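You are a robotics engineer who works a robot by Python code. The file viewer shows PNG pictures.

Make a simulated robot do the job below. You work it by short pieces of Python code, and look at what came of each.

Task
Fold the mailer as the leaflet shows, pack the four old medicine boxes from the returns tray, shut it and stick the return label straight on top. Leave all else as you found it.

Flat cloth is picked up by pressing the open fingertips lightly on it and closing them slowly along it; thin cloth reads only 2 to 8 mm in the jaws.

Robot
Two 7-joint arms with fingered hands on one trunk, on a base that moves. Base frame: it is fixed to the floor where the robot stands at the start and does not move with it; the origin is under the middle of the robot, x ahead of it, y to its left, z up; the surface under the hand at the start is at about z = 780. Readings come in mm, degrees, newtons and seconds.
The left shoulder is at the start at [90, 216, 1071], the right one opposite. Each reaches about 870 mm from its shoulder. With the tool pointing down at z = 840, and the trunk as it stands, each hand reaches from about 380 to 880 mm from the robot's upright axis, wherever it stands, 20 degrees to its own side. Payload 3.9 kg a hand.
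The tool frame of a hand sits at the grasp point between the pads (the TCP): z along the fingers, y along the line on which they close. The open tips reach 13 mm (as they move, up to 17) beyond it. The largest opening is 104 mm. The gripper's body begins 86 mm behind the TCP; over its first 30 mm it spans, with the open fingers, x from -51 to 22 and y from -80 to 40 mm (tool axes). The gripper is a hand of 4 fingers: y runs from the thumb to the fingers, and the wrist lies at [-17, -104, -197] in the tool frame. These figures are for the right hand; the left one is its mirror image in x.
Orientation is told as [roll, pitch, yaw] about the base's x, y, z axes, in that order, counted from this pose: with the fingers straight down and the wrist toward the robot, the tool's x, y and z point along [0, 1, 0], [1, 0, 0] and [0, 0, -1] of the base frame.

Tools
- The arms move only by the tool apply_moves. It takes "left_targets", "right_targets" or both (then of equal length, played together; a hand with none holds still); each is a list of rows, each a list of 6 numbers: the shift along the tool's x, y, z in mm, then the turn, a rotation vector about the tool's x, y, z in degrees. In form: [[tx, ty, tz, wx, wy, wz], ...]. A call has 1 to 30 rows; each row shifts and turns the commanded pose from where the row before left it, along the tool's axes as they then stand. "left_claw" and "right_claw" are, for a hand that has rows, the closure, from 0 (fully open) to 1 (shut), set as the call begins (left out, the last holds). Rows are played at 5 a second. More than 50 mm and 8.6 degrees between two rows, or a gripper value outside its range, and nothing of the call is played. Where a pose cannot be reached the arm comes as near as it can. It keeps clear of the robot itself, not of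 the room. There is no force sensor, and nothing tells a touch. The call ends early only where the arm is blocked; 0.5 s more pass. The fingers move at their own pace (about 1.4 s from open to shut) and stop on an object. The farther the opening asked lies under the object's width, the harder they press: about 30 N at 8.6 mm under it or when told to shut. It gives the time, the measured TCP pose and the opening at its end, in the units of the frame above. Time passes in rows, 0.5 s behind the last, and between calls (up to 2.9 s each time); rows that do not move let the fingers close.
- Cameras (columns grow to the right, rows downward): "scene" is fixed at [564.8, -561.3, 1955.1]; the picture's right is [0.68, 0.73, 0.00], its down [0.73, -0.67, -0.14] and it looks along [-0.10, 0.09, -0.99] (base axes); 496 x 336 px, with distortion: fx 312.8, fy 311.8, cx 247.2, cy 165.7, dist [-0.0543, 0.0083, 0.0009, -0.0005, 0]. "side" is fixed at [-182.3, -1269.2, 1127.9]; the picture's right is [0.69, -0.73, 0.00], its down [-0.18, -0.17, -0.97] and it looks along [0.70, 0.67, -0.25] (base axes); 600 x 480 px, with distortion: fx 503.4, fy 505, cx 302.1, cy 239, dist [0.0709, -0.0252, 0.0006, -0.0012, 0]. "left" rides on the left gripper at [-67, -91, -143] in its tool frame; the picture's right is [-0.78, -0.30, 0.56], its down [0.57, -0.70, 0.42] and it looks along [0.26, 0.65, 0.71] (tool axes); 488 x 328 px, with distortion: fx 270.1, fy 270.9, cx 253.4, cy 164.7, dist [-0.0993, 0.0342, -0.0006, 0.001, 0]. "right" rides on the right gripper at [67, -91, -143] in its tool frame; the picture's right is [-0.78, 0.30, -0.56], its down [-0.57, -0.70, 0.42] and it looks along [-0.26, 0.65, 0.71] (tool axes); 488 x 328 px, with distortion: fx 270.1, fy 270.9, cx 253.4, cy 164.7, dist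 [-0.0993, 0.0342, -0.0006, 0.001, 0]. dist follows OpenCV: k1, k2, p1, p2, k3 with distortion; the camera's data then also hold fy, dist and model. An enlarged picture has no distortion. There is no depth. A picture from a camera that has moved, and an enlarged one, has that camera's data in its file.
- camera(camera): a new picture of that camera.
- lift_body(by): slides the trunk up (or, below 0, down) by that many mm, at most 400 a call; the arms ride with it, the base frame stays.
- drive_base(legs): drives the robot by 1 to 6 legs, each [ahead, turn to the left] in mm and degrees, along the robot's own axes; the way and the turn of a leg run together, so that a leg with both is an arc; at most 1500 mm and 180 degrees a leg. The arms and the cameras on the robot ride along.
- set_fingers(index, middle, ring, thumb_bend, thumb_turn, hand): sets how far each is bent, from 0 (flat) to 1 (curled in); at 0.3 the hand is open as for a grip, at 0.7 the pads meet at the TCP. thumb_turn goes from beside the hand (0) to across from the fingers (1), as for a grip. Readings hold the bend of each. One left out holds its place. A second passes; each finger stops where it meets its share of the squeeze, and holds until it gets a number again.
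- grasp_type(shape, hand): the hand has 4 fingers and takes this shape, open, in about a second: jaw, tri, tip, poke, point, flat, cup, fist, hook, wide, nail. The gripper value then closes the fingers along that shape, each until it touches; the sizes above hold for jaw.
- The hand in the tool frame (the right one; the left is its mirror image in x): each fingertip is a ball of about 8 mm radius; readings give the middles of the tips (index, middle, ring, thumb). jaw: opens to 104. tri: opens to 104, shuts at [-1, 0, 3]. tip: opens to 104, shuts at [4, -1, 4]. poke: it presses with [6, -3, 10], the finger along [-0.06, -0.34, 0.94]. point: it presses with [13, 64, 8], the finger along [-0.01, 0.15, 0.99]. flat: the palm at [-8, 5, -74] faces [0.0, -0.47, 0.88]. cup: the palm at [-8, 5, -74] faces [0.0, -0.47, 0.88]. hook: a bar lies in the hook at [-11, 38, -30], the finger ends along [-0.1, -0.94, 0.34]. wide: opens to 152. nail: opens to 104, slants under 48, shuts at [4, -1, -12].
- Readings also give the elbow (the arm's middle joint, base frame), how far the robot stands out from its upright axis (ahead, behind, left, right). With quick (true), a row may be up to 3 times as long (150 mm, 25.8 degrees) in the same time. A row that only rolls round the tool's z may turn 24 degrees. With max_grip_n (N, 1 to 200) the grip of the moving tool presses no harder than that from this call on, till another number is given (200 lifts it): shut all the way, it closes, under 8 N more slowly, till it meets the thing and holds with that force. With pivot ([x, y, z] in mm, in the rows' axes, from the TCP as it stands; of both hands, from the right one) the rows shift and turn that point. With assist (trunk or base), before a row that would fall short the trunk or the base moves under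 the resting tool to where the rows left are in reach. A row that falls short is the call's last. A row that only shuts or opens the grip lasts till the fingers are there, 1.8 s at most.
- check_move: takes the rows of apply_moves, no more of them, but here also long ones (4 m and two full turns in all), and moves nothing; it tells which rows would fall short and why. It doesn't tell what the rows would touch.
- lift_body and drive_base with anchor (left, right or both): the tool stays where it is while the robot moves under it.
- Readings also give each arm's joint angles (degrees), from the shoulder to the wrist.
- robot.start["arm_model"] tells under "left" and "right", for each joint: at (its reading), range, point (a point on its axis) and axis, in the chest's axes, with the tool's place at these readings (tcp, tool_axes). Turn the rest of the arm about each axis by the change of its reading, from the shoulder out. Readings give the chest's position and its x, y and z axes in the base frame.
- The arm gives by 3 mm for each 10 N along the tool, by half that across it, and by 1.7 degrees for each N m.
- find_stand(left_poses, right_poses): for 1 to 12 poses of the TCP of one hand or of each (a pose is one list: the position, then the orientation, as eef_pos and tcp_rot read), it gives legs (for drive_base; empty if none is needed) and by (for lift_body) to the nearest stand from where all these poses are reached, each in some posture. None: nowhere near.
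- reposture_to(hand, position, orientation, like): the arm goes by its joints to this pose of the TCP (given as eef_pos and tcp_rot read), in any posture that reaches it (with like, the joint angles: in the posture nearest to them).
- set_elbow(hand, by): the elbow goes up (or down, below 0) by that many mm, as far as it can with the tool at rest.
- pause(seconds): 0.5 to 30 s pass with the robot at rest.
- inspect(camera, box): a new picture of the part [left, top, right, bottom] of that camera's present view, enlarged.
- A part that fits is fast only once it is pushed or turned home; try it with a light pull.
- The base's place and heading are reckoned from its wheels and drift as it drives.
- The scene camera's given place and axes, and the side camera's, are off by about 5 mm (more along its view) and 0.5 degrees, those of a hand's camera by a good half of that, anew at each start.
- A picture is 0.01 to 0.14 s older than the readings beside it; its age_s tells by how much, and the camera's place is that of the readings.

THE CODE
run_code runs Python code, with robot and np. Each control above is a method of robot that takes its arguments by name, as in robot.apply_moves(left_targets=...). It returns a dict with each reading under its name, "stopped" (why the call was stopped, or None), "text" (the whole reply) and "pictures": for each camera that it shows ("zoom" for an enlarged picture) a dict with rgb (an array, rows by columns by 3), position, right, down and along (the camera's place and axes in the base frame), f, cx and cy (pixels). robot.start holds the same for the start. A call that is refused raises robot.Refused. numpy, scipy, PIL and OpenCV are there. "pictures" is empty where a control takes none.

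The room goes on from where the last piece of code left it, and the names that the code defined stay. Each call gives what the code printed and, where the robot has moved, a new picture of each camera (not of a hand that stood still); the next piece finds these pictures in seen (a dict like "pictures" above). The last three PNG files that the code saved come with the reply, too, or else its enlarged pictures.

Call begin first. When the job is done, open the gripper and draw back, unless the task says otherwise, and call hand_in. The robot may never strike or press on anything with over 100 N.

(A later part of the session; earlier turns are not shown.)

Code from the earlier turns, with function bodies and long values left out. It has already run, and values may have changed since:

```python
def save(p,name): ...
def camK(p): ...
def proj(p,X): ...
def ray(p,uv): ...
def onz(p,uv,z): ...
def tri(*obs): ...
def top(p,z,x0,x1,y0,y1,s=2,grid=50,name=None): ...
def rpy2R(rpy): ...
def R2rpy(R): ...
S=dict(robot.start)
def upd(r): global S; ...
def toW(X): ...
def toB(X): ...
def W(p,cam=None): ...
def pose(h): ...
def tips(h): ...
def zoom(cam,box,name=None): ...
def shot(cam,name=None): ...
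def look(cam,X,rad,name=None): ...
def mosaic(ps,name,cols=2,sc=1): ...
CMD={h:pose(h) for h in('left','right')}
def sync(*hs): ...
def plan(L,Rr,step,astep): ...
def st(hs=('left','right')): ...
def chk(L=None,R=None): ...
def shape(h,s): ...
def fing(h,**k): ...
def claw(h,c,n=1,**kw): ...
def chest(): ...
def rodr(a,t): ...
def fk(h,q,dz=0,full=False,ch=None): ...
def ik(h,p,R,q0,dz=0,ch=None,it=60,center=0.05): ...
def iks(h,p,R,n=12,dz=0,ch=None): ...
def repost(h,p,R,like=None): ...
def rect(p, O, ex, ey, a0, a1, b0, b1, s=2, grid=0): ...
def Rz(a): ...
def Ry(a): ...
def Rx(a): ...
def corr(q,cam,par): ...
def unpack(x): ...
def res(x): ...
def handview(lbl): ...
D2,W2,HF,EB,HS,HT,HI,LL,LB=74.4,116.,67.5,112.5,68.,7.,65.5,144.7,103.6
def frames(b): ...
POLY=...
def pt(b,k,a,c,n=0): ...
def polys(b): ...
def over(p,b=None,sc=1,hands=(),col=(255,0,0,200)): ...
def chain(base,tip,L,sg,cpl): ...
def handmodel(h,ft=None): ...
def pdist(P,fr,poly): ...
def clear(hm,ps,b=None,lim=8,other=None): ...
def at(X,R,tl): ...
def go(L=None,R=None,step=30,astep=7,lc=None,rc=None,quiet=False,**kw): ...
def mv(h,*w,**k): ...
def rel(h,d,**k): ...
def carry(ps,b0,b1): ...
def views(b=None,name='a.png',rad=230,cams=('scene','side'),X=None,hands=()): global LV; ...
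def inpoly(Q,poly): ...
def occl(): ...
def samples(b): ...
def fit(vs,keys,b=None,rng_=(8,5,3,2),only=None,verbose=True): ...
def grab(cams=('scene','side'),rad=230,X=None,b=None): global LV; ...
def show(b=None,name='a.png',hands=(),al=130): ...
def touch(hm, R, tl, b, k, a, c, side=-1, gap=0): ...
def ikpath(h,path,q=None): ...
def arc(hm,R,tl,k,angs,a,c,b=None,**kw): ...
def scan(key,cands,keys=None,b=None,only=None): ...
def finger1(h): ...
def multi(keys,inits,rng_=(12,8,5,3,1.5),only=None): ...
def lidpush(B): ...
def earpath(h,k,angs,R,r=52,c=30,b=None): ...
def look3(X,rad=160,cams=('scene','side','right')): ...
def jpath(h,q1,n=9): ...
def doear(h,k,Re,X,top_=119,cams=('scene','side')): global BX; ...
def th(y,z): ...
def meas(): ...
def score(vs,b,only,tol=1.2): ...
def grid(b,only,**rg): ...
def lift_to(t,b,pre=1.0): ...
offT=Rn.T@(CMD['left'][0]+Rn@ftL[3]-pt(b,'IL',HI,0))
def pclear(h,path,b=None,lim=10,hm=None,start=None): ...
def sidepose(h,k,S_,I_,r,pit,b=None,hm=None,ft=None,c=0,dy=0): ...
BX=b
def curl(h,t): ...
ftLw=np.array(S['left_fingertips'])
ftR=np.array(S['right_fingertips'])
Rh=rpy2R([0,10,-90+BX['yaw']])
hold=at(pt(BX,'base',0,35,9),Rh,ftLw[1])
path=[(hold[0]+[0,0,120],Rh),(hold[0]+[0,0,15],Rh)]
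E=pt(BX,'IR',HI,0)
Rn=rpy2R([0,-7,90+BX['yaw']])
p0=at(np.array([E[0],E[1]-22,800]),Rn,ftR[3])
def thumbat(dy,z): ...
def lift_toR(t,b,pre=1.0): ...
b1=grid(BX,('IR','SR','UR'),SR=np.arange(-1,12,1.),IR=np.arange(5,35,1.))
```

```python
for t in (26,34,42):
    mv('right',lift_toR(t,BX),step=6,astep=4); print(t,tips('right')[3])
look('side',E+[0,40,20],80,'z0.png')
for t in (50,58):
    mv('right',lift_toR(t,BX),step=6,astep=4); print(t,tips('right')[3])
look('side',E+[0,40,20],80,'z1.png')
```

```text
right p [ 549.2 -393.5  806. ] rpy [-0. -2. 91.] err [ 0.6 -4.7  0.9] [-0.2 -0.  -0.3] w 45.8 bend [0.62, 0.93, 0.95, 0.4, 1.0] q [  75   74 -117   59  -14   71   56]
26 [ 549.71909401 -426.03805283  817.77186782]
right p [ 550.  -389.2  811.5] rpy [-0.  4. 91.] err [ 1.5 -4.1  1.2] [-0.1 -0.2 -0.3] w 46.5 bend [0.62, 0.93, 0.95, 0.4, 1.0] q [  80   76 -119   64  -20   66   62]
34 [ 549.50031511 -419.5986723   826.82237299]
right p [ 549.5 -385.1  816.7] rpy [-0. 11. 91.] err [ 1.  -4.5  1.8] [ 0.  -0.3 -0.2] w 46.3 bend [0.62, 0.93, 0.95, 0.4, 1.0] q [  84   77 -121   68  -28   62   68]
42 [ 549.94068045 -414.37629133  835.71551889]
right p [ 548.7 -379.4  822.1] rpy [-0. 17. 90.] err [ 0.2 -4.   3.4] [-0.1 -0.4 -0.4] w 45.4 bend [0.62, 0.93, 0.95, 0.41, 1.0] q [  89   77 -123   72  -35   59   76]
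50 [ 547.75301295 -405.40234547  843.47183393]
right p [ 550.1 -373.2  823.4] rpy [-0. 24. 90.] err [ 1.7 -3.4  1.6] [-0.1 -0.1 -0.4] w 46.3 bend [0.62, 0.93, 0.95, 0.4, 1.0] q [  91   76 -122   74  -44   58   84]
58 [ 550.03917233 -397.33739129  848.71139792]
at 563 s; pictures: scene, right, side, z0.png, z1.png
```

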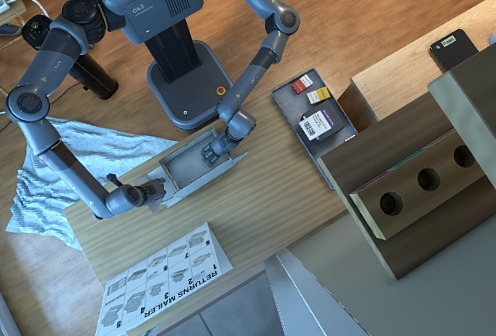

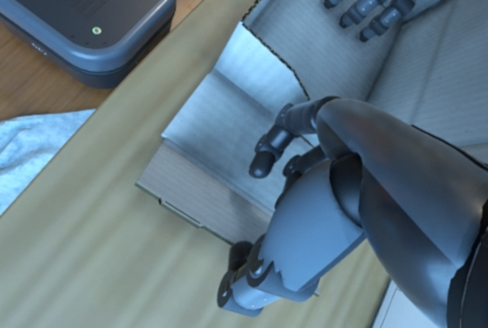

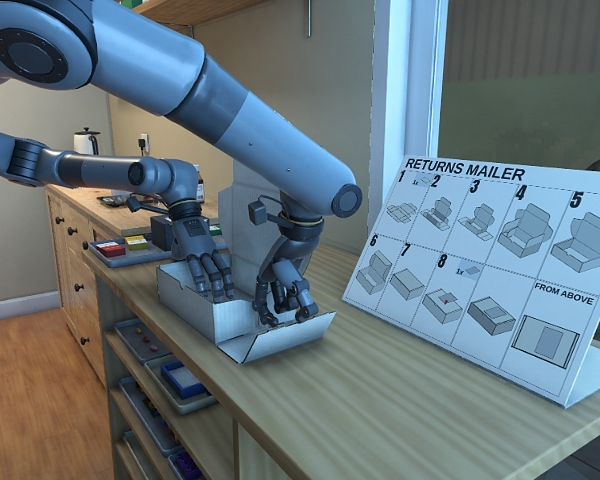

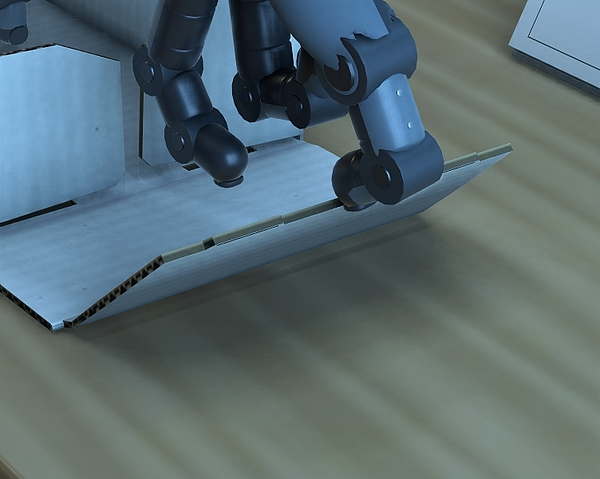

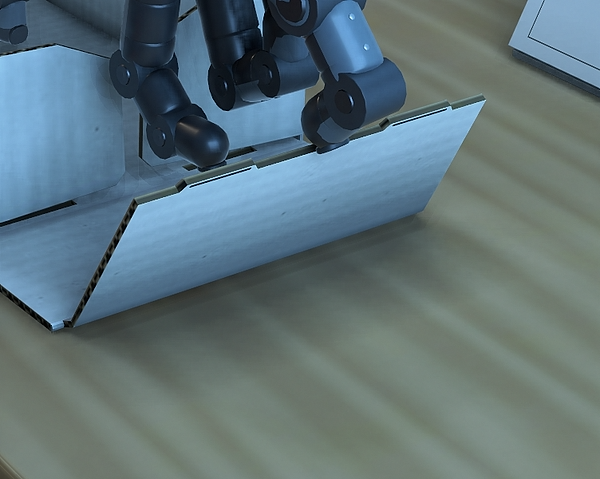

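```python
mv('right',lift_toR(62,BX),step=6,astep=4); print(tips('right')[3])
robot.pause(seconds=6)
mv('right',*[lift_toR(t,BX) for t in (54,46,38,30)],step=6,astep=4); print(tips('right')[3])
p_=lift_toR(24,BX)
mv('right',(p_[0]+[0,-8,-3],p_[1]),(p_[0]+[0,-25,0],p_[1]),step=6,astep=4); print(tips('right')[3])
grab(cams=('scene','side'),rad=120,X=E+[0,50,10])
b1=grid(BX,('IR','SR','UR'),SR=np.arange(-1,12,1.),IR=np.arange(15,50,1.))
show(b1)
```

```text
right p [ 549.1 -370.6  825.9] rpy [-1. 27. 90.] err [ 0.8 -3.8  2.8] [-0.1 -0.4 -0.2] w 46.3 bend [0.62, 0.93, 0.95, 0.4, 1.0] q [  93   75 -123   76  -48   57   88]
[ 548.47978033 -392.74032561  851.92947827]
right p [ 549.9 -391.6  809.2] rpy [-0.  1. 91.] err [ 1.3 -4.6  1.4] [ 0.  -0.2 -0.2] w 45.6 bend [0.62, 0.93, 0.95, 0.4, 1.0] q [  74   75 -112   60  -20   70   60]
[ 549.5621996  -423.50458841  822.55575169]
right p [ 550.2 -414.8  802.8] rpy [-0. -4. 91.] err [ 1.5 -0.2 -0.9] [-0.2 -0.1  0.1] w 45.9 bend [0.62, 0.93, 0.95, 0.4, 1.0] q [  69   72 -111   51  -14   77   54]
[ 550.79886569 -447.46121819  813.27247172]
grid {'SR': np.float64(1.0), 'IR': np.float64(22.0)} 21.3
at 574 s; pictures: scene, right, side, a.png
```

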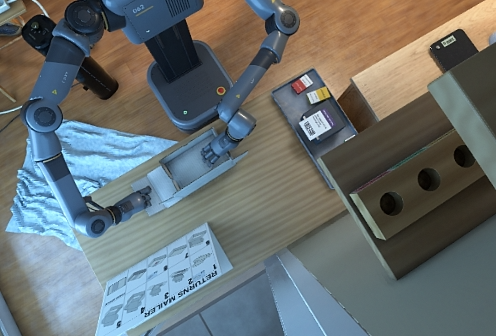

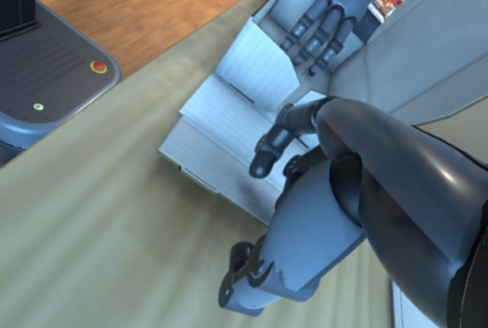

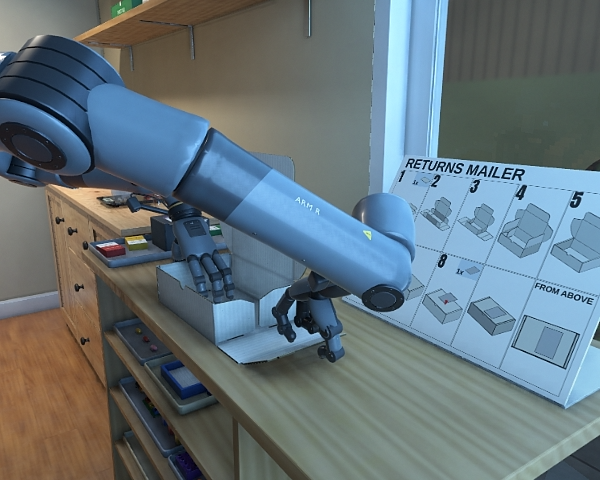

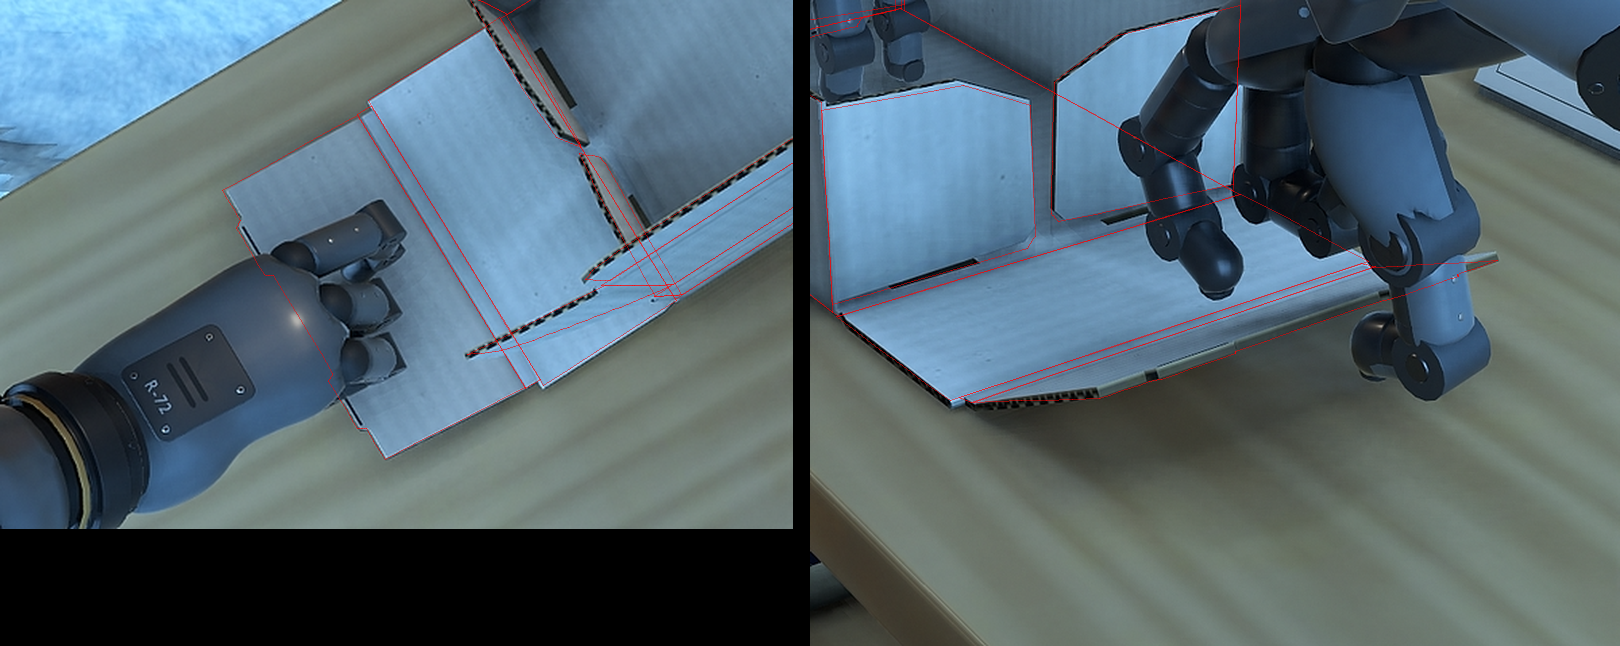

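```python
BX['IR']=22;BX['SR']=0.5
hmR=handmodel('right')
ith=[i for i,l in enumerate(hmR[2]) if l.startswith('th')]
hmT=(hmR[0][ith],hmR[1][ith],[hmR[2][i] for i in ith])
def thumbunder(t,pit,r=HI-5):
    b=dict(BX,IR=t);Rq=rpy2R([0,pit,90+BX['yaw']])
    return touch(hmT,Rq,ftR[3],b,'IR',r,0),b
PT=[]
for t,pit in [(22,-7),(30,-5),(40,0),(50,5),(60,10),(70,15),(78,18)]:
    p_,b_=thumbunder(t,pit); PT.append(p_)
    print(t,np.round(p_[0]+p_[1]@ftR[3],1),np.round(pt(b_,'IR',HI,0),1),clear(hmR,p_,b_))
```

```text
22 [ 548.4 -418.9  796.9] [ 548.4 -419.5  808.6] {'IR': ('th3', -0.4), 'table': ('thT', 8.0)}
30 [ 548.4 -416.3  805.6] [ 548.4 -415.3  817.2] {'IR': ('thT', -0.1)}
40 [ 548.3 -411.5  815.9] [ 548.3 -408.5  827.1] {'IR': ('thT', -0.1)}
50 [ 548.2 -405.   825.1] [ 548.1 -400.1  835.6] {'IR': ('thT', -0.2)}
60 [ 548.1 -397.1  833.1] [ 548.  -390.4  842.7] {'IR': ('thT', -0.2)}
70 [ 547.9 -387.9  839.7] [ 547.8 -379.7  847.9] {'FR': ('idx1', 3.6), 'IR': ('thT', -0.2)}
78 [ 547.8 -379.9  843.7] [ 547.7 -370.6  850.7] {'FR': ('idx2', -2.7), 'IR': ('thT', -0.2)}
at 574 s; pictures: none, as the robot has not moved
```

```python
PT=[]
for t,pit in [(22,-7),(30,-5),(40,-2),(50,0),(60,2),(70,3),(76,3)]:
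    p_,b_=thumbunder(t,pit,r=HI-7); PT.append(p_)
    print(t,np.round(p_[0]+p_[1]@ftR[3],1),np.round(pt(b_,'IR',HI,0),1),clear(hmR,p_,b_))
sync('right')
p0=(PT[0][0]+[0,-30,-4],PT[0][1]); p1=(PT[0][0]+[0,0,-3],PT[0][1])
mv('right',p0,p1,step=8); print(tips('right')[3])
mv('right',*PT[1:4],step=6,astep=4); print(tips('right')[3])
look('side',E+[0,40,20],80,'z0.png')
mv('right',*PT[4:],step=6,astep=4); print(tips('right')[3])
look('side',E+[0,40,20],80,'z1.png')
```

```text
22 [ 548.4 -417.4  795.3] [ 548.4 -419.5  808.6] {'IR': ('th3', -0.3), 'table': ('thT', 6.3)}
30 [ 548.4 -414.6  804.6] [ 548.4 -415.3  817.2] {'IR': ('th3', -0.3)}
40 [ 548.3 -410.   814.6] [ 548.3 -408.5  827.1] {'IR': ('thT', -0.1)}
50 [ 548.2 -403.7  823.6] [ 548.1 -400.1  835.6] {'IR': ('thT', -0.2)}
60 [ 548.1 -396.1  831.4] [ 548.  -390.4  842.7] {'IR': ('thT', -0.2)}
70 [ 547.9 -387.2  837.8] [ 547.8 -379.7  847.9] {'IR': ('thT', -0.2)}
76 [ 547.8 -381.5  840.9] [ 547.7 -372.9  850.1] {'IR': ('thT', -0.2)}
right p [ 548.9 -383.9  784.5] rpy [ 0. -7. 90.] err [0.3 0.1 0.7] [-0.1  0.1 -0.4] w 47.1 bend [0.61, 0.93, 0.95, 0.4, 1.0] q [  67   71 -109   54  -12   74   54]
[ 549.26361183 -417.05132878  793.07690945]
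right p [ 548.7 -372.6  811.6] rpy [-0. -0. 90.] err [ 0.3 -1.   0.5] [ 0.4 -0.1 -0.4] w 47.3 bend [0.61, 0.93, 0.95, 0.4, 1.0] q [  76   76 -114   64  -19   68   61]
[ 547.95350688 -404.48205241  823.97592439]
right p [ 548.1 -351.7  825.7] rpy [ 0.  3. 91.] err [ 0.1 -1.6 -1. ] [ 0.4  0.3 -0.3] w 47.3 bend [0.61, 0.93, 0.95, 0.4, 1.0] q [  80   78 -114   70  -24   65   68]
[ 548.80847462 -382.67344162  839.71875789]
at 579 s; pictures: scene, right, side, z0.png, z1.png
```

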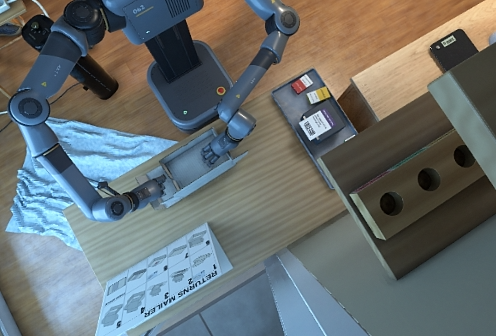

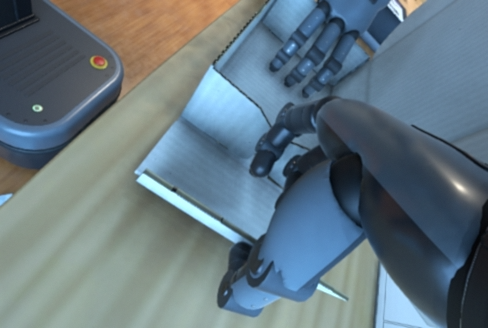

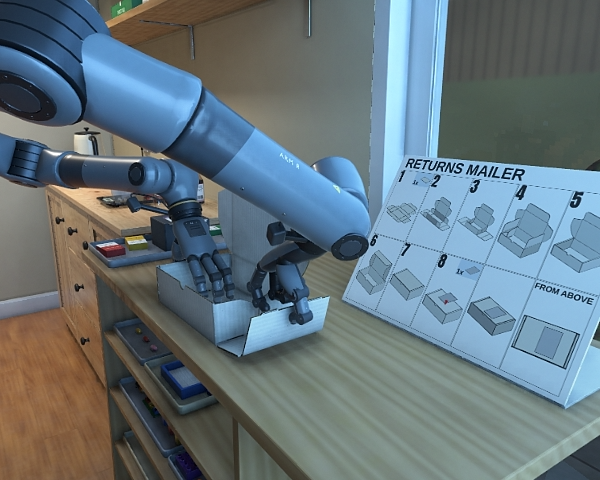

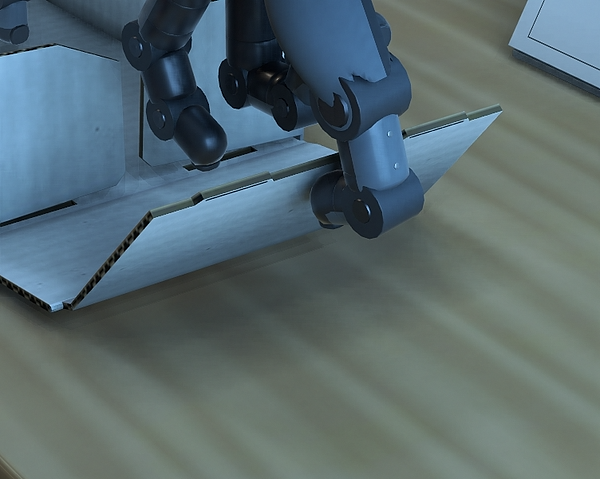

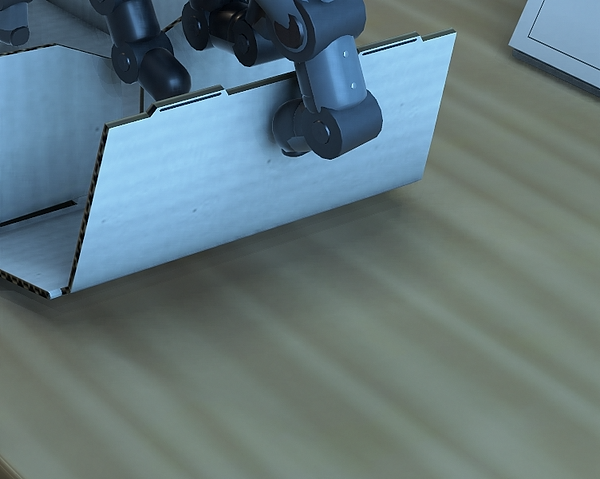

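```python
robot.pause(seconds=4)
mv('right',*PT[-2:1:-1],step=6,astep=4); print(tips('right')[3])
p_=PT[1]
mv('right',(p_[0]+[0,-5,3],p_[1]),(p_[0]+[0,-35,6],p_[1]),step=6,astep=4); print(tips('right')[3])
grab(cams=('scene','side'),rad=120,X=E+[0,50,10])
b1=grid(BX,('IR','SR','UR'),SR=np.arange(-1,12,1.),IR=np.arange(20,60,1.))
b1=fit(list(LV.values()),['x','y','yaw','SR','IR'],b1,rng_=(3,2))
show(b1)
```

```text
right p [ 546.9 -377.6  804.8] rpy [ 0. -2. 91.] err [-1.6 -0.1  1.6] [ 0.1  0.  -0.2] w 46.8 bend [0.61, 0.93, 0.95, 0.4, 1.0] q [  74   75 -113   62  -17   70   59]
[ 547.54071017 -409.48590512  816.1373281 ]
right p [ 547.8 -415.7  800.9] rpy [ 0. -5. 91.] err [-0.8  0.8 -0.1] [-0.   0.3 -0.1] w 47.3 bend [0.61, 0.93, 0.95, 0.4, 1.0] q [  69   72 -112   50  -12   78   53]
[ 548.60005217 -448.19715751  810.60529232]
grid {'SR': np.float64(1.0), 'IR': np.float64(33.0)} 21.4
{'x': 544.6, 'y': -168.3, 'yaw': 1.0, 'SR': -0.4, 'IR': 36.0} n 201 med 0.36
at 587 s; pictures: scene, right, side, a.png
```

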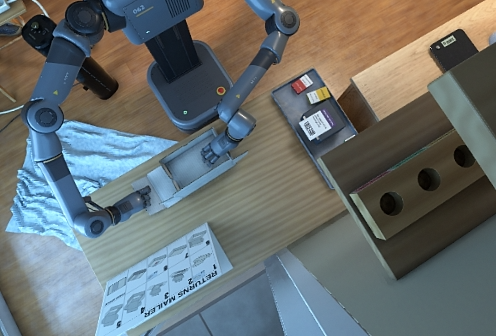

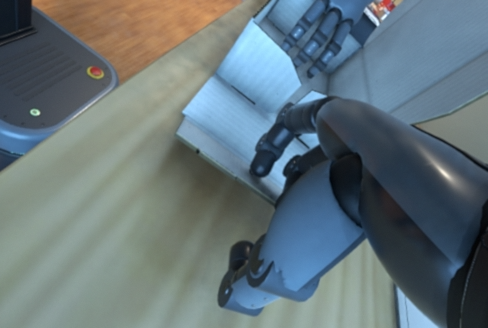

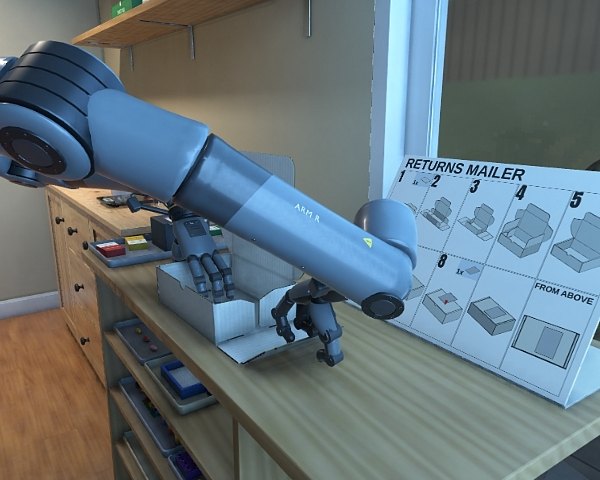

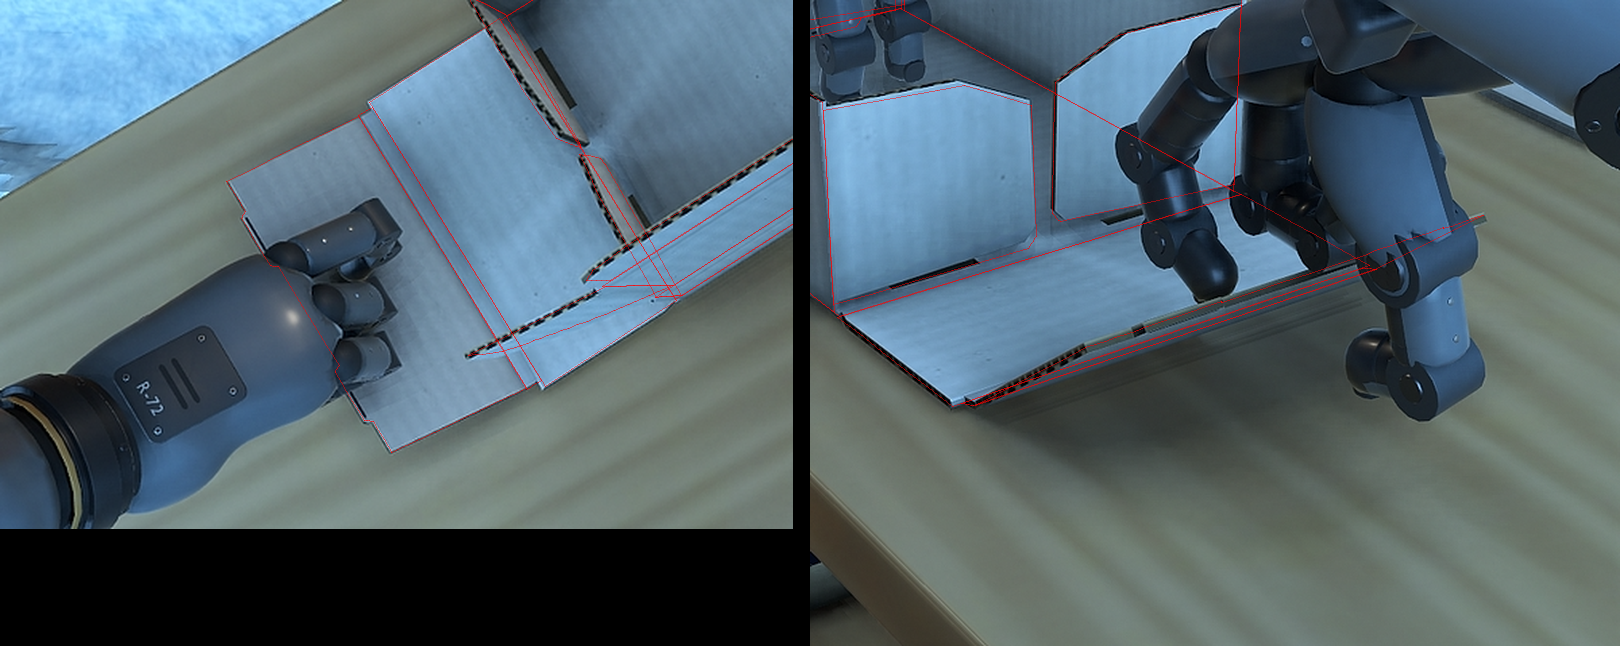

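```python
BX['IR']=36;BX['SR']=0
rel('right',[0,0,45],step=15)
rel('right',[0,-50,20],step=25)
shape('right','flat')
ftF=np.array(S['right_fingertips']);hmF=handmodel('right');print(ftF)
def mk(dy):
    out=[]
    for S_,I_,r_,pit in [(0,40,27,-12),(6,42,22,-12),(15,42,20,-10),(30,42,18,-8)]:
        out.append(sidepose('right','R',S_,I_,r_,pit,dy=dy))
    return out
for dy in (12,20,30):
    P1=mk(dy); pre0=(P1[0][0][0]+[0,-42,0],P1[0][0][1])
    print(dy,[np.round(p[0][0]) for p in P1],[clear(hmF,p[0],p[1]) for p in P1])
    print(chk(R=[pre0]+[p[0] for p in P1]))
print(S['chest position'],S['trunk travel left (down, up)'])
```

```text
right p [ 548.3 -416.6  845.7] rpy [ 0. -5. 91.] err [-0.3 -0.  -0.3] [-0.1  0.2 -0.1] w 47.3 bend [0.61, 0.93, 0.95, 0.4, 1.0] q [  74   76 -111   54  -15   80   57]
right p [ 547.6 -466.4  865.8] rpy [ 0. -5. 91.] err [-1.   0.1 -0.2] [-0.   0.2 -0.1] w 47.3 bend [0.61, 0.93, 0.95, 0.4, 1.0] q [  72   73 -111   40  -14   91   53]
[[ 16.   94.1 -21.9]
 [-10.9 103.2 -16.4]
 [-37.3  91.5 -17.8]
 [ 46.4  53.6 -46.3]]
12 [array([ 518., -483.,  751.]), array([ 518., -476.,  762.]), array([ 518., -470.,  780.]), array([ 518., -458.,  805.])] [{'IR': ('idx2', -0.4), 'table': ('rngT', -0.1)}, {'IR': ('idx2', -0.3)}, {'IR': ('idx2', -0.2)}, {'IR': ('midT', -0.0)}]
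right hand would fall short: row 1 (row 1: joint 3 at its end (1 is at the shoulder); short by 31.0 mm and 3.0 degrees; another posture of the arm reaches the last pose; with assist the robot looks for a place from which the rows are in reach)
right fingertips at the last pose, as now bent (base frame): [[274.0, -785.0, 840.0], [303.0, -786.0, 836.0], [323.0, -808.0, 835.0], [229.0, -814.0, 858.0]]
20 [array([ 506., -480.,  749.]), array([ 506., -473.,  760.]), array([ 505., -468.,  778.]), array([ 505., -454.,  804.])] [{'IR': ('idx2', -0.2), 'table': ('rngT', -2.4)}, {'IR': ('idx2', -0.4)}, {'IR': ('idx2', -0.1)}, {'IR': ('idxT', -0.3)}]
every row is in reach
right fingertips at the last pose, as now bent (base frame): [[274.0, -782.0, 840.0], [302.0, -787.0, 836.0], [319.0, -812.0, 835.0], [226.0, -804.0, 858.0]]
30 [array([ 491., -474.,  746.]), array([ 491., -467.,  757.]), array([ 490., -463.,  776.]), array([ 490., -450.,  803.])] [{'IR': ('idx1', -0.4), 'table': ('rngT', -5.4)}, {'IR': ('idx2', -0.4), 'table': ('rngT', 5.7)}, {'IR': ('idx2', -0.1)}, {'IR': ('idxT', -0.0)}]
every row is in reach
right fingertips at the last pose, as now bent (base frame): [[275.0, -782.0, 838.0], [301.0, -792.0, 834.0], [314.0, -819.0, 834.0], [223.0, -796.0, 856.0]]
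[-165.1, -320.4, 1119.7] [-576.0, 364.0]
at 590 s; pictures: scene, right, side
```

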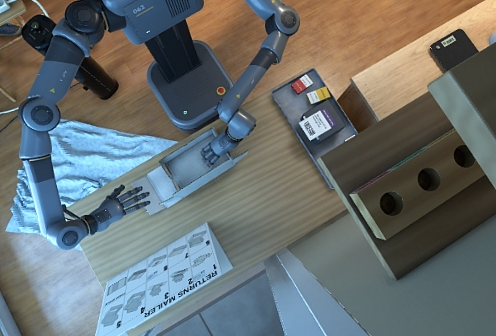

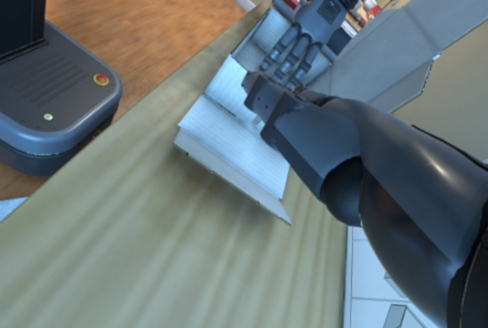

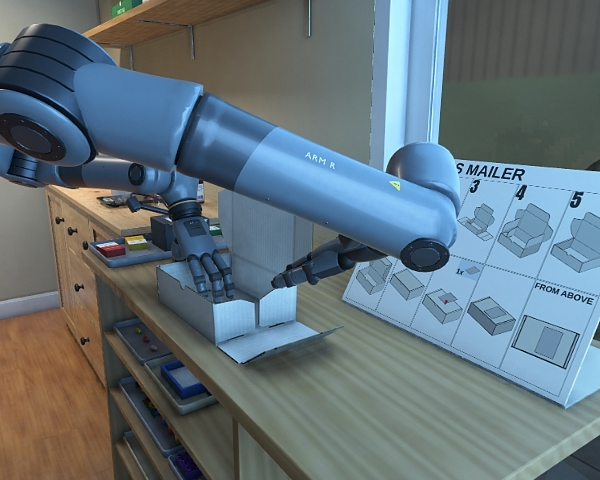

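```python
rel('right',[-20,-40,0])
keepL=CMD['left']
upd(robot.lift_body(by=-70,anchor='both')); print(S.get('stopped'),S['chest position'])
print(pose('left')[0],keepL[0],pose('right')[0],CMD['right'][0]); print(S['text'])
ftF=np.array(S['right_fingertips']);hmF=handmodel('right');print(ftF)
sync('right')
for dy in (12,):
    P1=mk(dy); pre0=(P1[0][0][0]+[0,-42,0],P1[0][0][1])
    print(dy,[np.round(p[0][0]) for p in P1],[clear(hmF,p[0],p[1]) for p in P1])
    print(chk(R=[pre0]+[p[0] for p in P1]))
```

```text
right p [ 528.  -506.6  865.7] rpy [ 0. -5. 91.] err [-0.5 -0.1 -0.3] [ 0.1  0.1 -0.2] w 0.1 bend [0.0, 0.0, 0.0, 0.7, 0.01] q [  68   73 -112   33  -12   96   49]
None [-165.3, -320.5, 1054.5]
[533.45405794 -51.88803397 789.        ] [532.23835192 -50.92294058 781.14744059] [ 528.21625488 -506.66200576  865.5       ] [ 528.53586433 -506.50962003  865.95322671]
time: 592.6
left_eef_pos: [350.4, -479.2, 789.0]
left_tcp_rot: [0.7, 7.4, -100.3]
left_gripper_width: 151.2
left_shape: wide
left_bend: [0.14, 0.15, 0.13, 0.0, 0.96]
left_fingertips: [[-14.3, 81.5, -15.5], [10.8, 84.0, -12.8], [37.0, 83.5, -17.5], [-0.1, -84.1, -14.3]]
left_joint angles: [63.2, 34.2, -59.4, 97.3, 81.2, -69.2, -20.9]
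left_elbow: [238.4, -83.0, 975.6]
right_eef_pos: [254.6, -923.8, 865.5]
right_tcp_rot: [0.2, -5.1, 79.2]
right_gripper_width: 0.1
right_shape: flat
right_bend: [0.0, 0.0, 0.0, 0.7, 0.01]
right_fingertips: [[15.9, 95.3, -24.2], [-11.0, 106.0, -18.4], [-39.1, 97.7, -24.3], [41.0, 56.0, -47.2]]
right_joint angles: [77.4, 78.0, -114.7, 36.4, -14.2, 99.5, 52.9]
right_elbow: [-7.4, -823.1, 1094.3]
trunk travel left (down, up): [-506.0, 434.0]
robot x, y, heading: [-161.8, -322.1, -11.2]
stands out: [593.0, 238.0, 379.0, 725.0]
chest position: [-165.3, -320.5, 1054.5]
chest axes: [[0.9811, -0.1934, 0.0015], [0.1934, 0.9811, -0.0006], [-0.0014, 0.0009, 1.0]]
[[ 15.9  95.3 -24.2]
 [-11.  106.  -18.4]
 [-39.1  97.7 -24.3]
 [ 41.   56.  -47.2]]
12 [array([ 518., -485.,  750.]), array([ 518., -477.,  760.]), array([ 517., -472.,  778.]), array([ 517., -460.,  802.])] [{'IR': ('idx2', -0.3), 'table': ('midT', 2.1)}, {'IR': ('idx2', -0.1)}, {'IR': ('midT', -0.0)}, {'IR': ('midT', -0.0)}]
every row is in reach
right fingertips at the last pose, as now bent (base frame): [[273.0, -786.0, 840.0], [303.0, -785.0, 837.0], [325.0, -805.0, 840.0], [234.0, -815.0, 857.0]]
at 593 s; pictures: scene, right, side
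```

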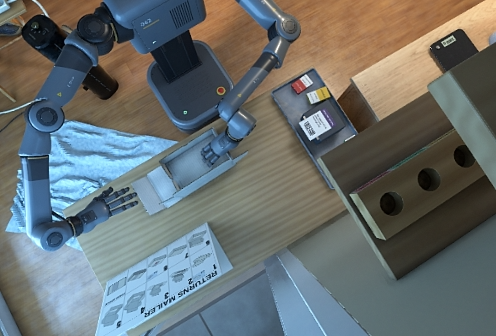

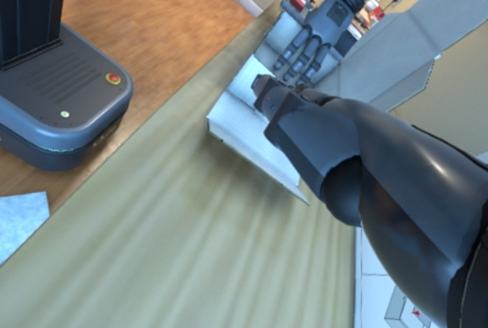

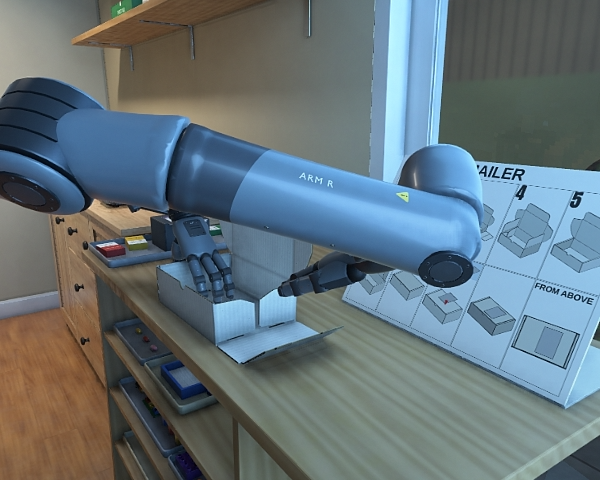

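```python
path=[(pre0[0]+[0,-5,70],pre0[1]),(pre0[0]+[0,0,12],pre0[1])]
print(pclear('right',path))
mv('right',*path,step=20); print(tips('right'))
mv('right',(pre0[0]+[0,0,1],pre0[1]),(P1[0][0][0]+[0,-4,1],P1[0][0][1]),step=8); print(tips('right'))
look('side',E+[0,40,20],90,'z0.png')
mv('right',*[p[0] for p in P1[1:]],step=6,astep=4); print(tips('right'),S['right_bend'])
grab(cams=('scene','side'),rad=120,X=E+[0,80,30])
b1=grid(BX,('IR','SR','UR'),SR=np.arange(0,50,2.),IR=np.arange(20,70,2.))
show(b1)
```

```text
{}
right p [ 519.4 -526.   763.8] rpy [ -0. -12.  79.] err [1.5 0.6 1.7] [ 0.4 -0.3 -0.1] w 0.1 bend [0.0, 0.0, 0.0, 0.7, 0.01] q [  58   71 -111   26    3   95   50]
[[ 520.78805653 -436.68576555  807.84539518]
 [ 549.4632692  -430.46124448  804.57010656]
 [ 575.18302849 -445.13065532  808.64593384]
 [ 487.67648995 -474.27350339  821.78405089]]
right p [ 518.  -487.   752.3] rpy [ -0. -12.  79.] err [0.1 1.6 1.2] [ 0.3 -0.2 -0.1] w 0.1 bend [0.0, 0.0, 0.0, 0.7, 0.01] q [  60   79 -107   46   -3   83   52]
[[ 519.39881467 -397.60743133  796.19192731]
 [ 548.07291356 -391.38853529  792.89626577]
 [ 573.79405734 -406.05095392  796.9884831 ]
 [ 486.29198614 -435.17124025  810.20614024]]
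right p [ 515.4 -460.2  801.1] rpy [ 0. -8. 79.] err [-1.6  0.2 -1.1] [0.2 0.1 0. ] w 0.1 bend [0.0, 0.0, 0.0, 0.7, 0.01] q [  69   88 -106   62  -13   77   62]
[[ 517.32631362 -367.9624143   838.67255269]
 [ 545.60888059 -360.90748906  837.68036545]
 [ 571.75471798 -376.22067636  839.01882796]
 [ 484.61377414 -404.53359586  855.8754141 ]] [0.0, 0.0, 0.0, 0.7, 0.01]
grid {'SR': np.float64(32.0), 'IR': np.float64(46.0)} 19.6
at 599 s; pictures: scene, right, side, z0.png, a.png
```

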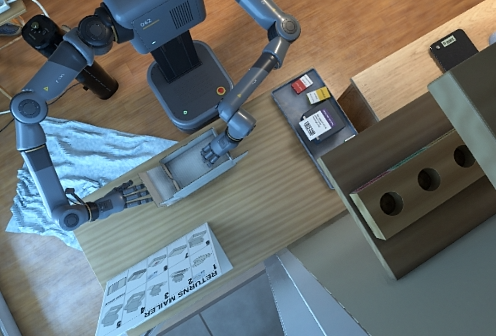

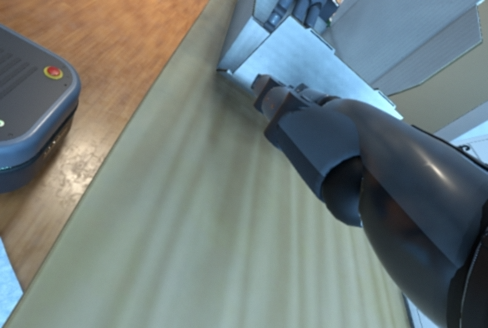

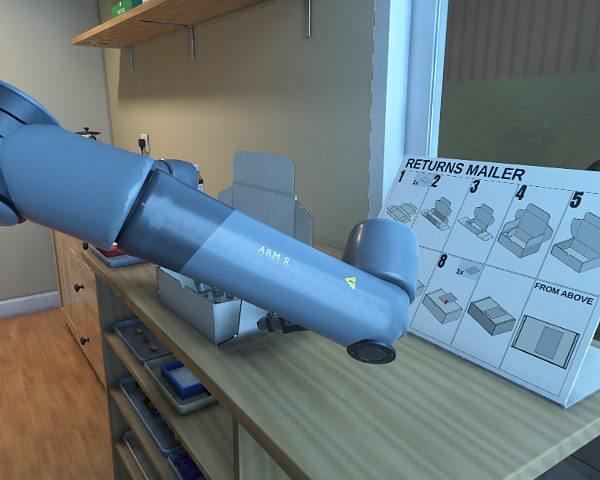

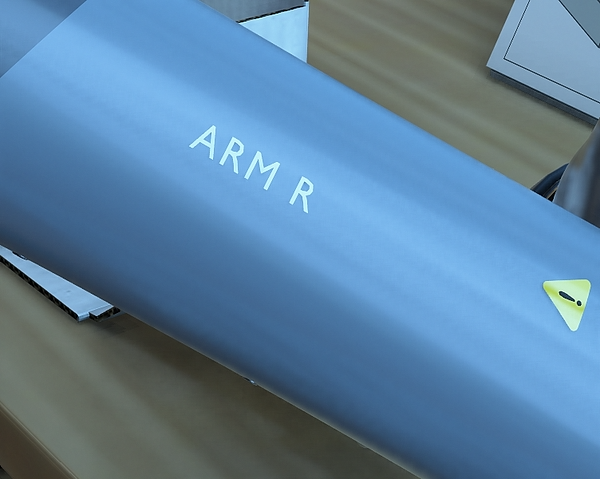

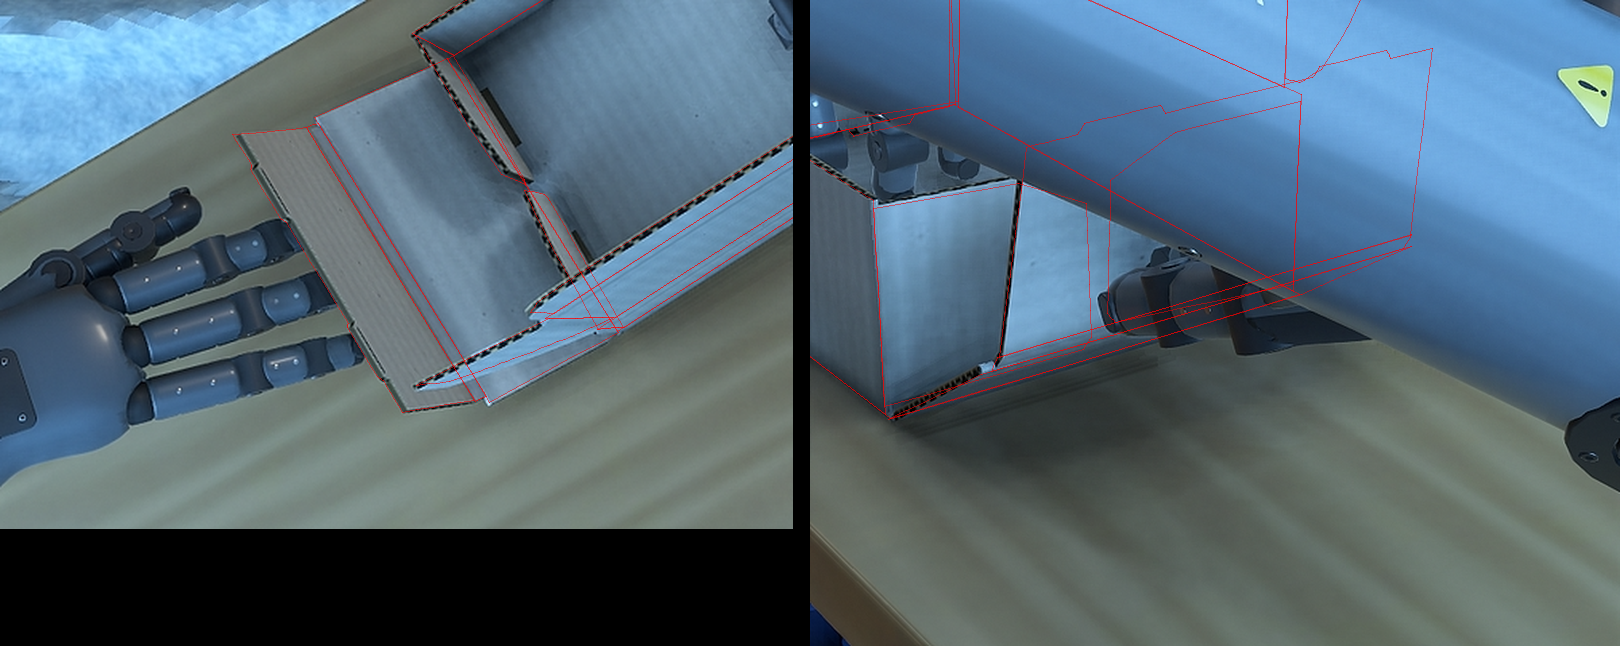

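```python
b2=fit([LV['scene']],['B','DR','L'],b1,rng_=(4,3,2))
def polysamp(b,k,n=12):
    P=np.array(POLY[k],float);out=[]
    for i in range(len(P)):
        for t in np.linspace(0,1,n,endpoint=False):
            q=P[i]*(1-t)+P[(i+1)%len(P)]*t;out.append(pt(b,k,q[0],q[1]))
    return np.array(out)
for S_,I_ in [(32,46),(40,44),(45,42),(50,42),(60,40),(70,40),(75,40),(88,40),(90,60),(90,90)]:
    b=dict(b2,SR=S_,IR=I_);f=frames(b)
    print(S_,I_,[(k,round(float(min(pdist(polysamp(b,'IR'),f[k],POLY[k]).min(),pdist(polysamp(b,k),f['IR'],POLY['IR']).min())),1)) for k in ('DR','L')])
print(POLY['IR'],POLY['SR'],POLY['DR'])
print(np.round(polysamp(b2,'DR',1),1))
```

```text
{'B': 84.0, 'DR': 10.1, 'L': 4.3} n 178 med 0.52
32 46 [('DR', 36.6), ('L', 76.9)]
40 44 [('DR', 21.0), ('L', 68.5)]
45 42 [('DR', 12.2), ('L', 63.3)]
50 42 [('DR', 3.6), ('L', 56.6)]
60 40 [('DR', 3.9), ('L', 37.8)]
70 40 [('DR', 4.7), ('L', 18.8)]
75 40 [('DR', 4.9), ('L', 13.5)]
88 40 [('DR', 6.3), ('L', 10.1)]
90 60 [('DR', 6.9), ('L', 9.3)]
90 90 [('DR', 7.1), ('L', 9.1)]
[(0, -71.5), (65.5, -68.5), (65.5, -53), (68.5, -51), (68.5, -27), (65.5, -25), (65.5, 25), (68.5, 27), (68.5, 51), (65.5, 53), (65.5, 68.5), (0, 71.5)] [(0, -75), (68.0, -75), (68.0, 75), (0, 75)] [(0, 3), (10, 4.5), (24, 13), (40, 31), (51, 48), (60, 65), (60, 117), (0, 138)]
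[[ 627.6 -270.4  851.6]
 [ 626.1 -280.3  853.2]
 [ 624.1 -294.1  861.8]
 [ 622.1 -309.9  879.8]
 [ 620.8 -320.8  896.9]
 [ 619.9 -329.6  913.9]
 [ 621.4 -329.6  965.9]
 [ 631.6 -270.4  986.6]]
at 599 s; pictures: none, as the robot has not moved
```

```python
P2=[sidepose('right','R',S_,I_,r_,pit,dy=dy) for S_,I_,r_,pit,dy in [(38,44,17,-7,11),(45,42,16,-6,10),(52,42,16,-5,9),(60,40,16,-4,7),(68,40,16,-3,6),(75,40,16,-2,5),(82,40,16,-1,4),(88,40,16,0,3)]]
for p in P2: print(np.round(p[0][0]),clear(hmF,p[0],p[1],other=(handmodel('left'),pose('left'))))
mv('right',*[p[0] for p in P2[:3]],step=5,astep=4); print(tips('right')[1])
look('scene',[615,-320,900],60,'z0.png')
grab(cams=('scene',),rad=120,X=E+[0,100,50])
b1=grid(b2,('IR','SR','UR'),SR=np.arange(30,70,2.),IR=np.arange(20,70,2.))
show(b1)
```

```text
[ 519. -453.  811.] {'IR': ('midT', 1.5)}
[ 520. -447.  819.] {'IR': ('midT', 1.3)}
[ 522. -439.  828.] {'IR': ('midT', 1.0)}
[ 525. -430.  836.] {'UR': ('midT', 7.8), 'IR': ('midT', 0.6)}
[ 527. -419.  843.] {'UR': ('midT', 7.5), 'IR': ('midT', 0.2)}
[ 529. -409.  847.] {'UR': ('midT', 7.3), 'IR': ('midT', -0.1)}
[ 530. -398.  851.] {'UR': ('midT', 7.2), 'IR': ('midT', -0.5)}
[ 532. -389.  853.] {'UR': ('midT', 7.1), 'IR': ('midT', -0.8)}
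right p [ 521.4 -437.2  829.1] rpy [-0. -5. 82.] err [-0.5  1.8  1.5] [ 0.5 -0.3  0.1] w 0.1 bend [0.0, 0.01, 0.0, 0.7, 0.01] q [  74   90 -105   66  -19   77   66]
[ 546.95794963 -337.04397551  858.52356742]
grid {'SR': np.float64(48.0), 'IR': np.float64(52.0)} 20.5
at 601 s; pictures: scene, right, side, z0.png, a.png
```

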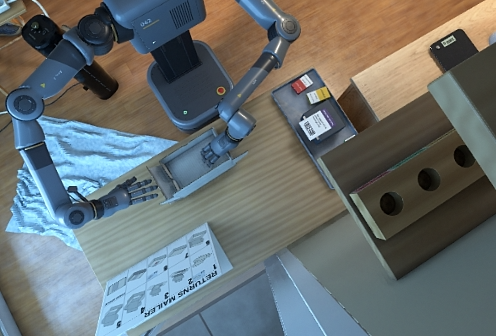

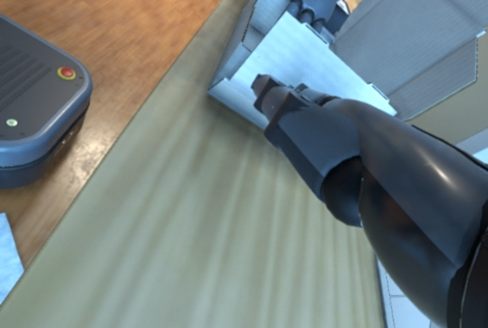

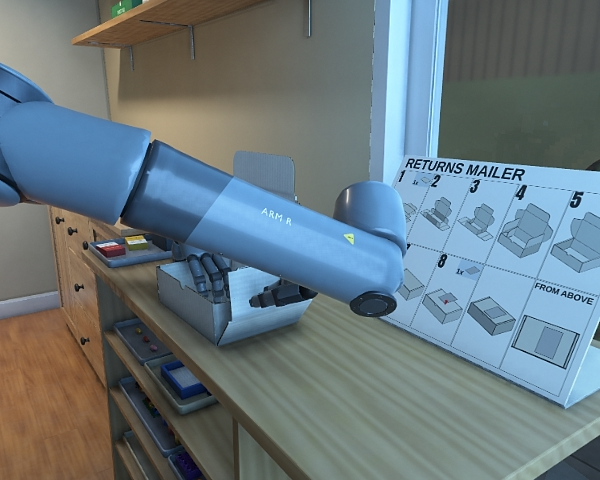

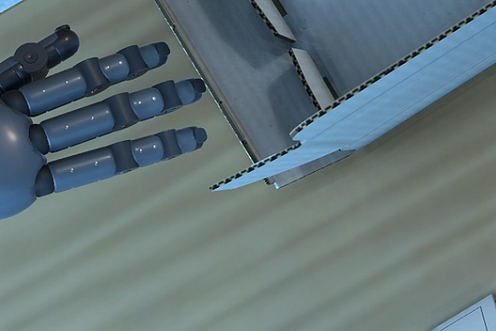

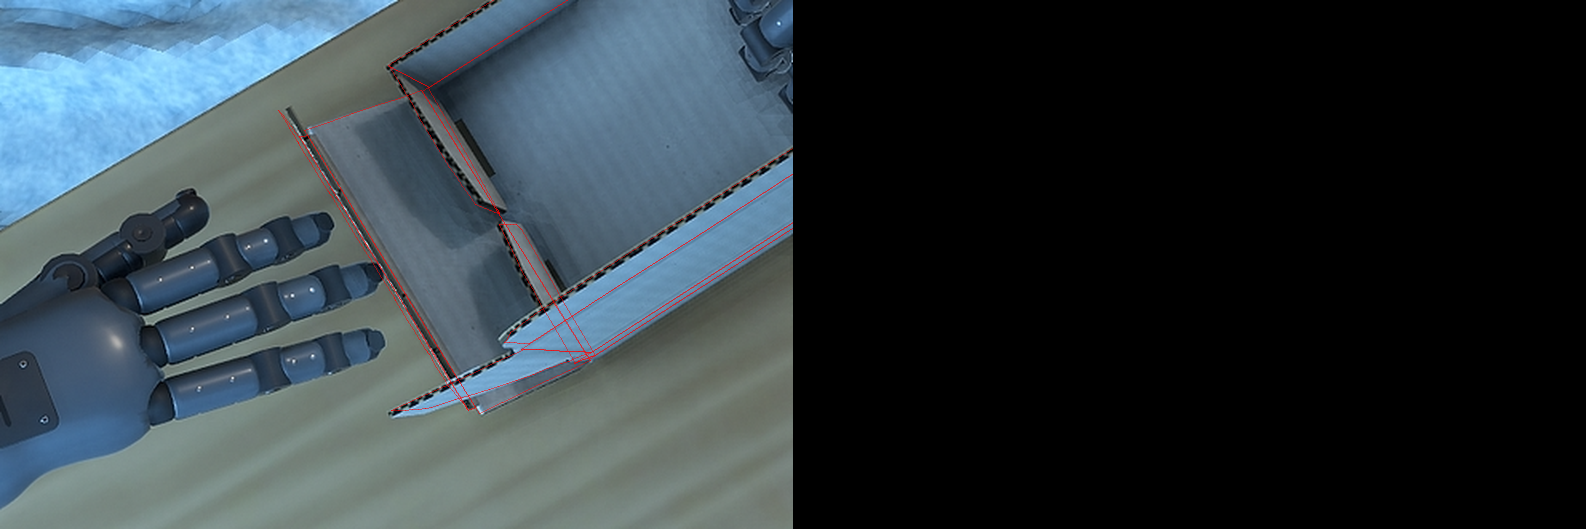

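```python
mv('right',*[p[0] for p in P2[3:5]],step=5,astep=4); print(tips('right')[1])
grab(cams=('scene','right'),rad=120,X=E+[0,100,50])
b1=grid(b2,('IR','SR','UR'),SR=np.arange(50,80,2.),IR=np.arange(30,70,2.))
show(b1)
```

```text
right p [ 526.  -418.4  843.8] rpy [ 0. -3. 85.] err [-0.9  0.3  1.2] [0.4 0.2 0. ] w 0.1 bend [0.0, 0.0, 0.0, 0.7, 0.01] q [  82   89 -110   68  -22   77   68]
[ 546.96704917 -314.61561738  870.95065507]
grid {'SR': np.float64(68.0), 'IR': np.float64(44.0)} 20.2
at 603 s; pictures: scene, right, side, a.png
```

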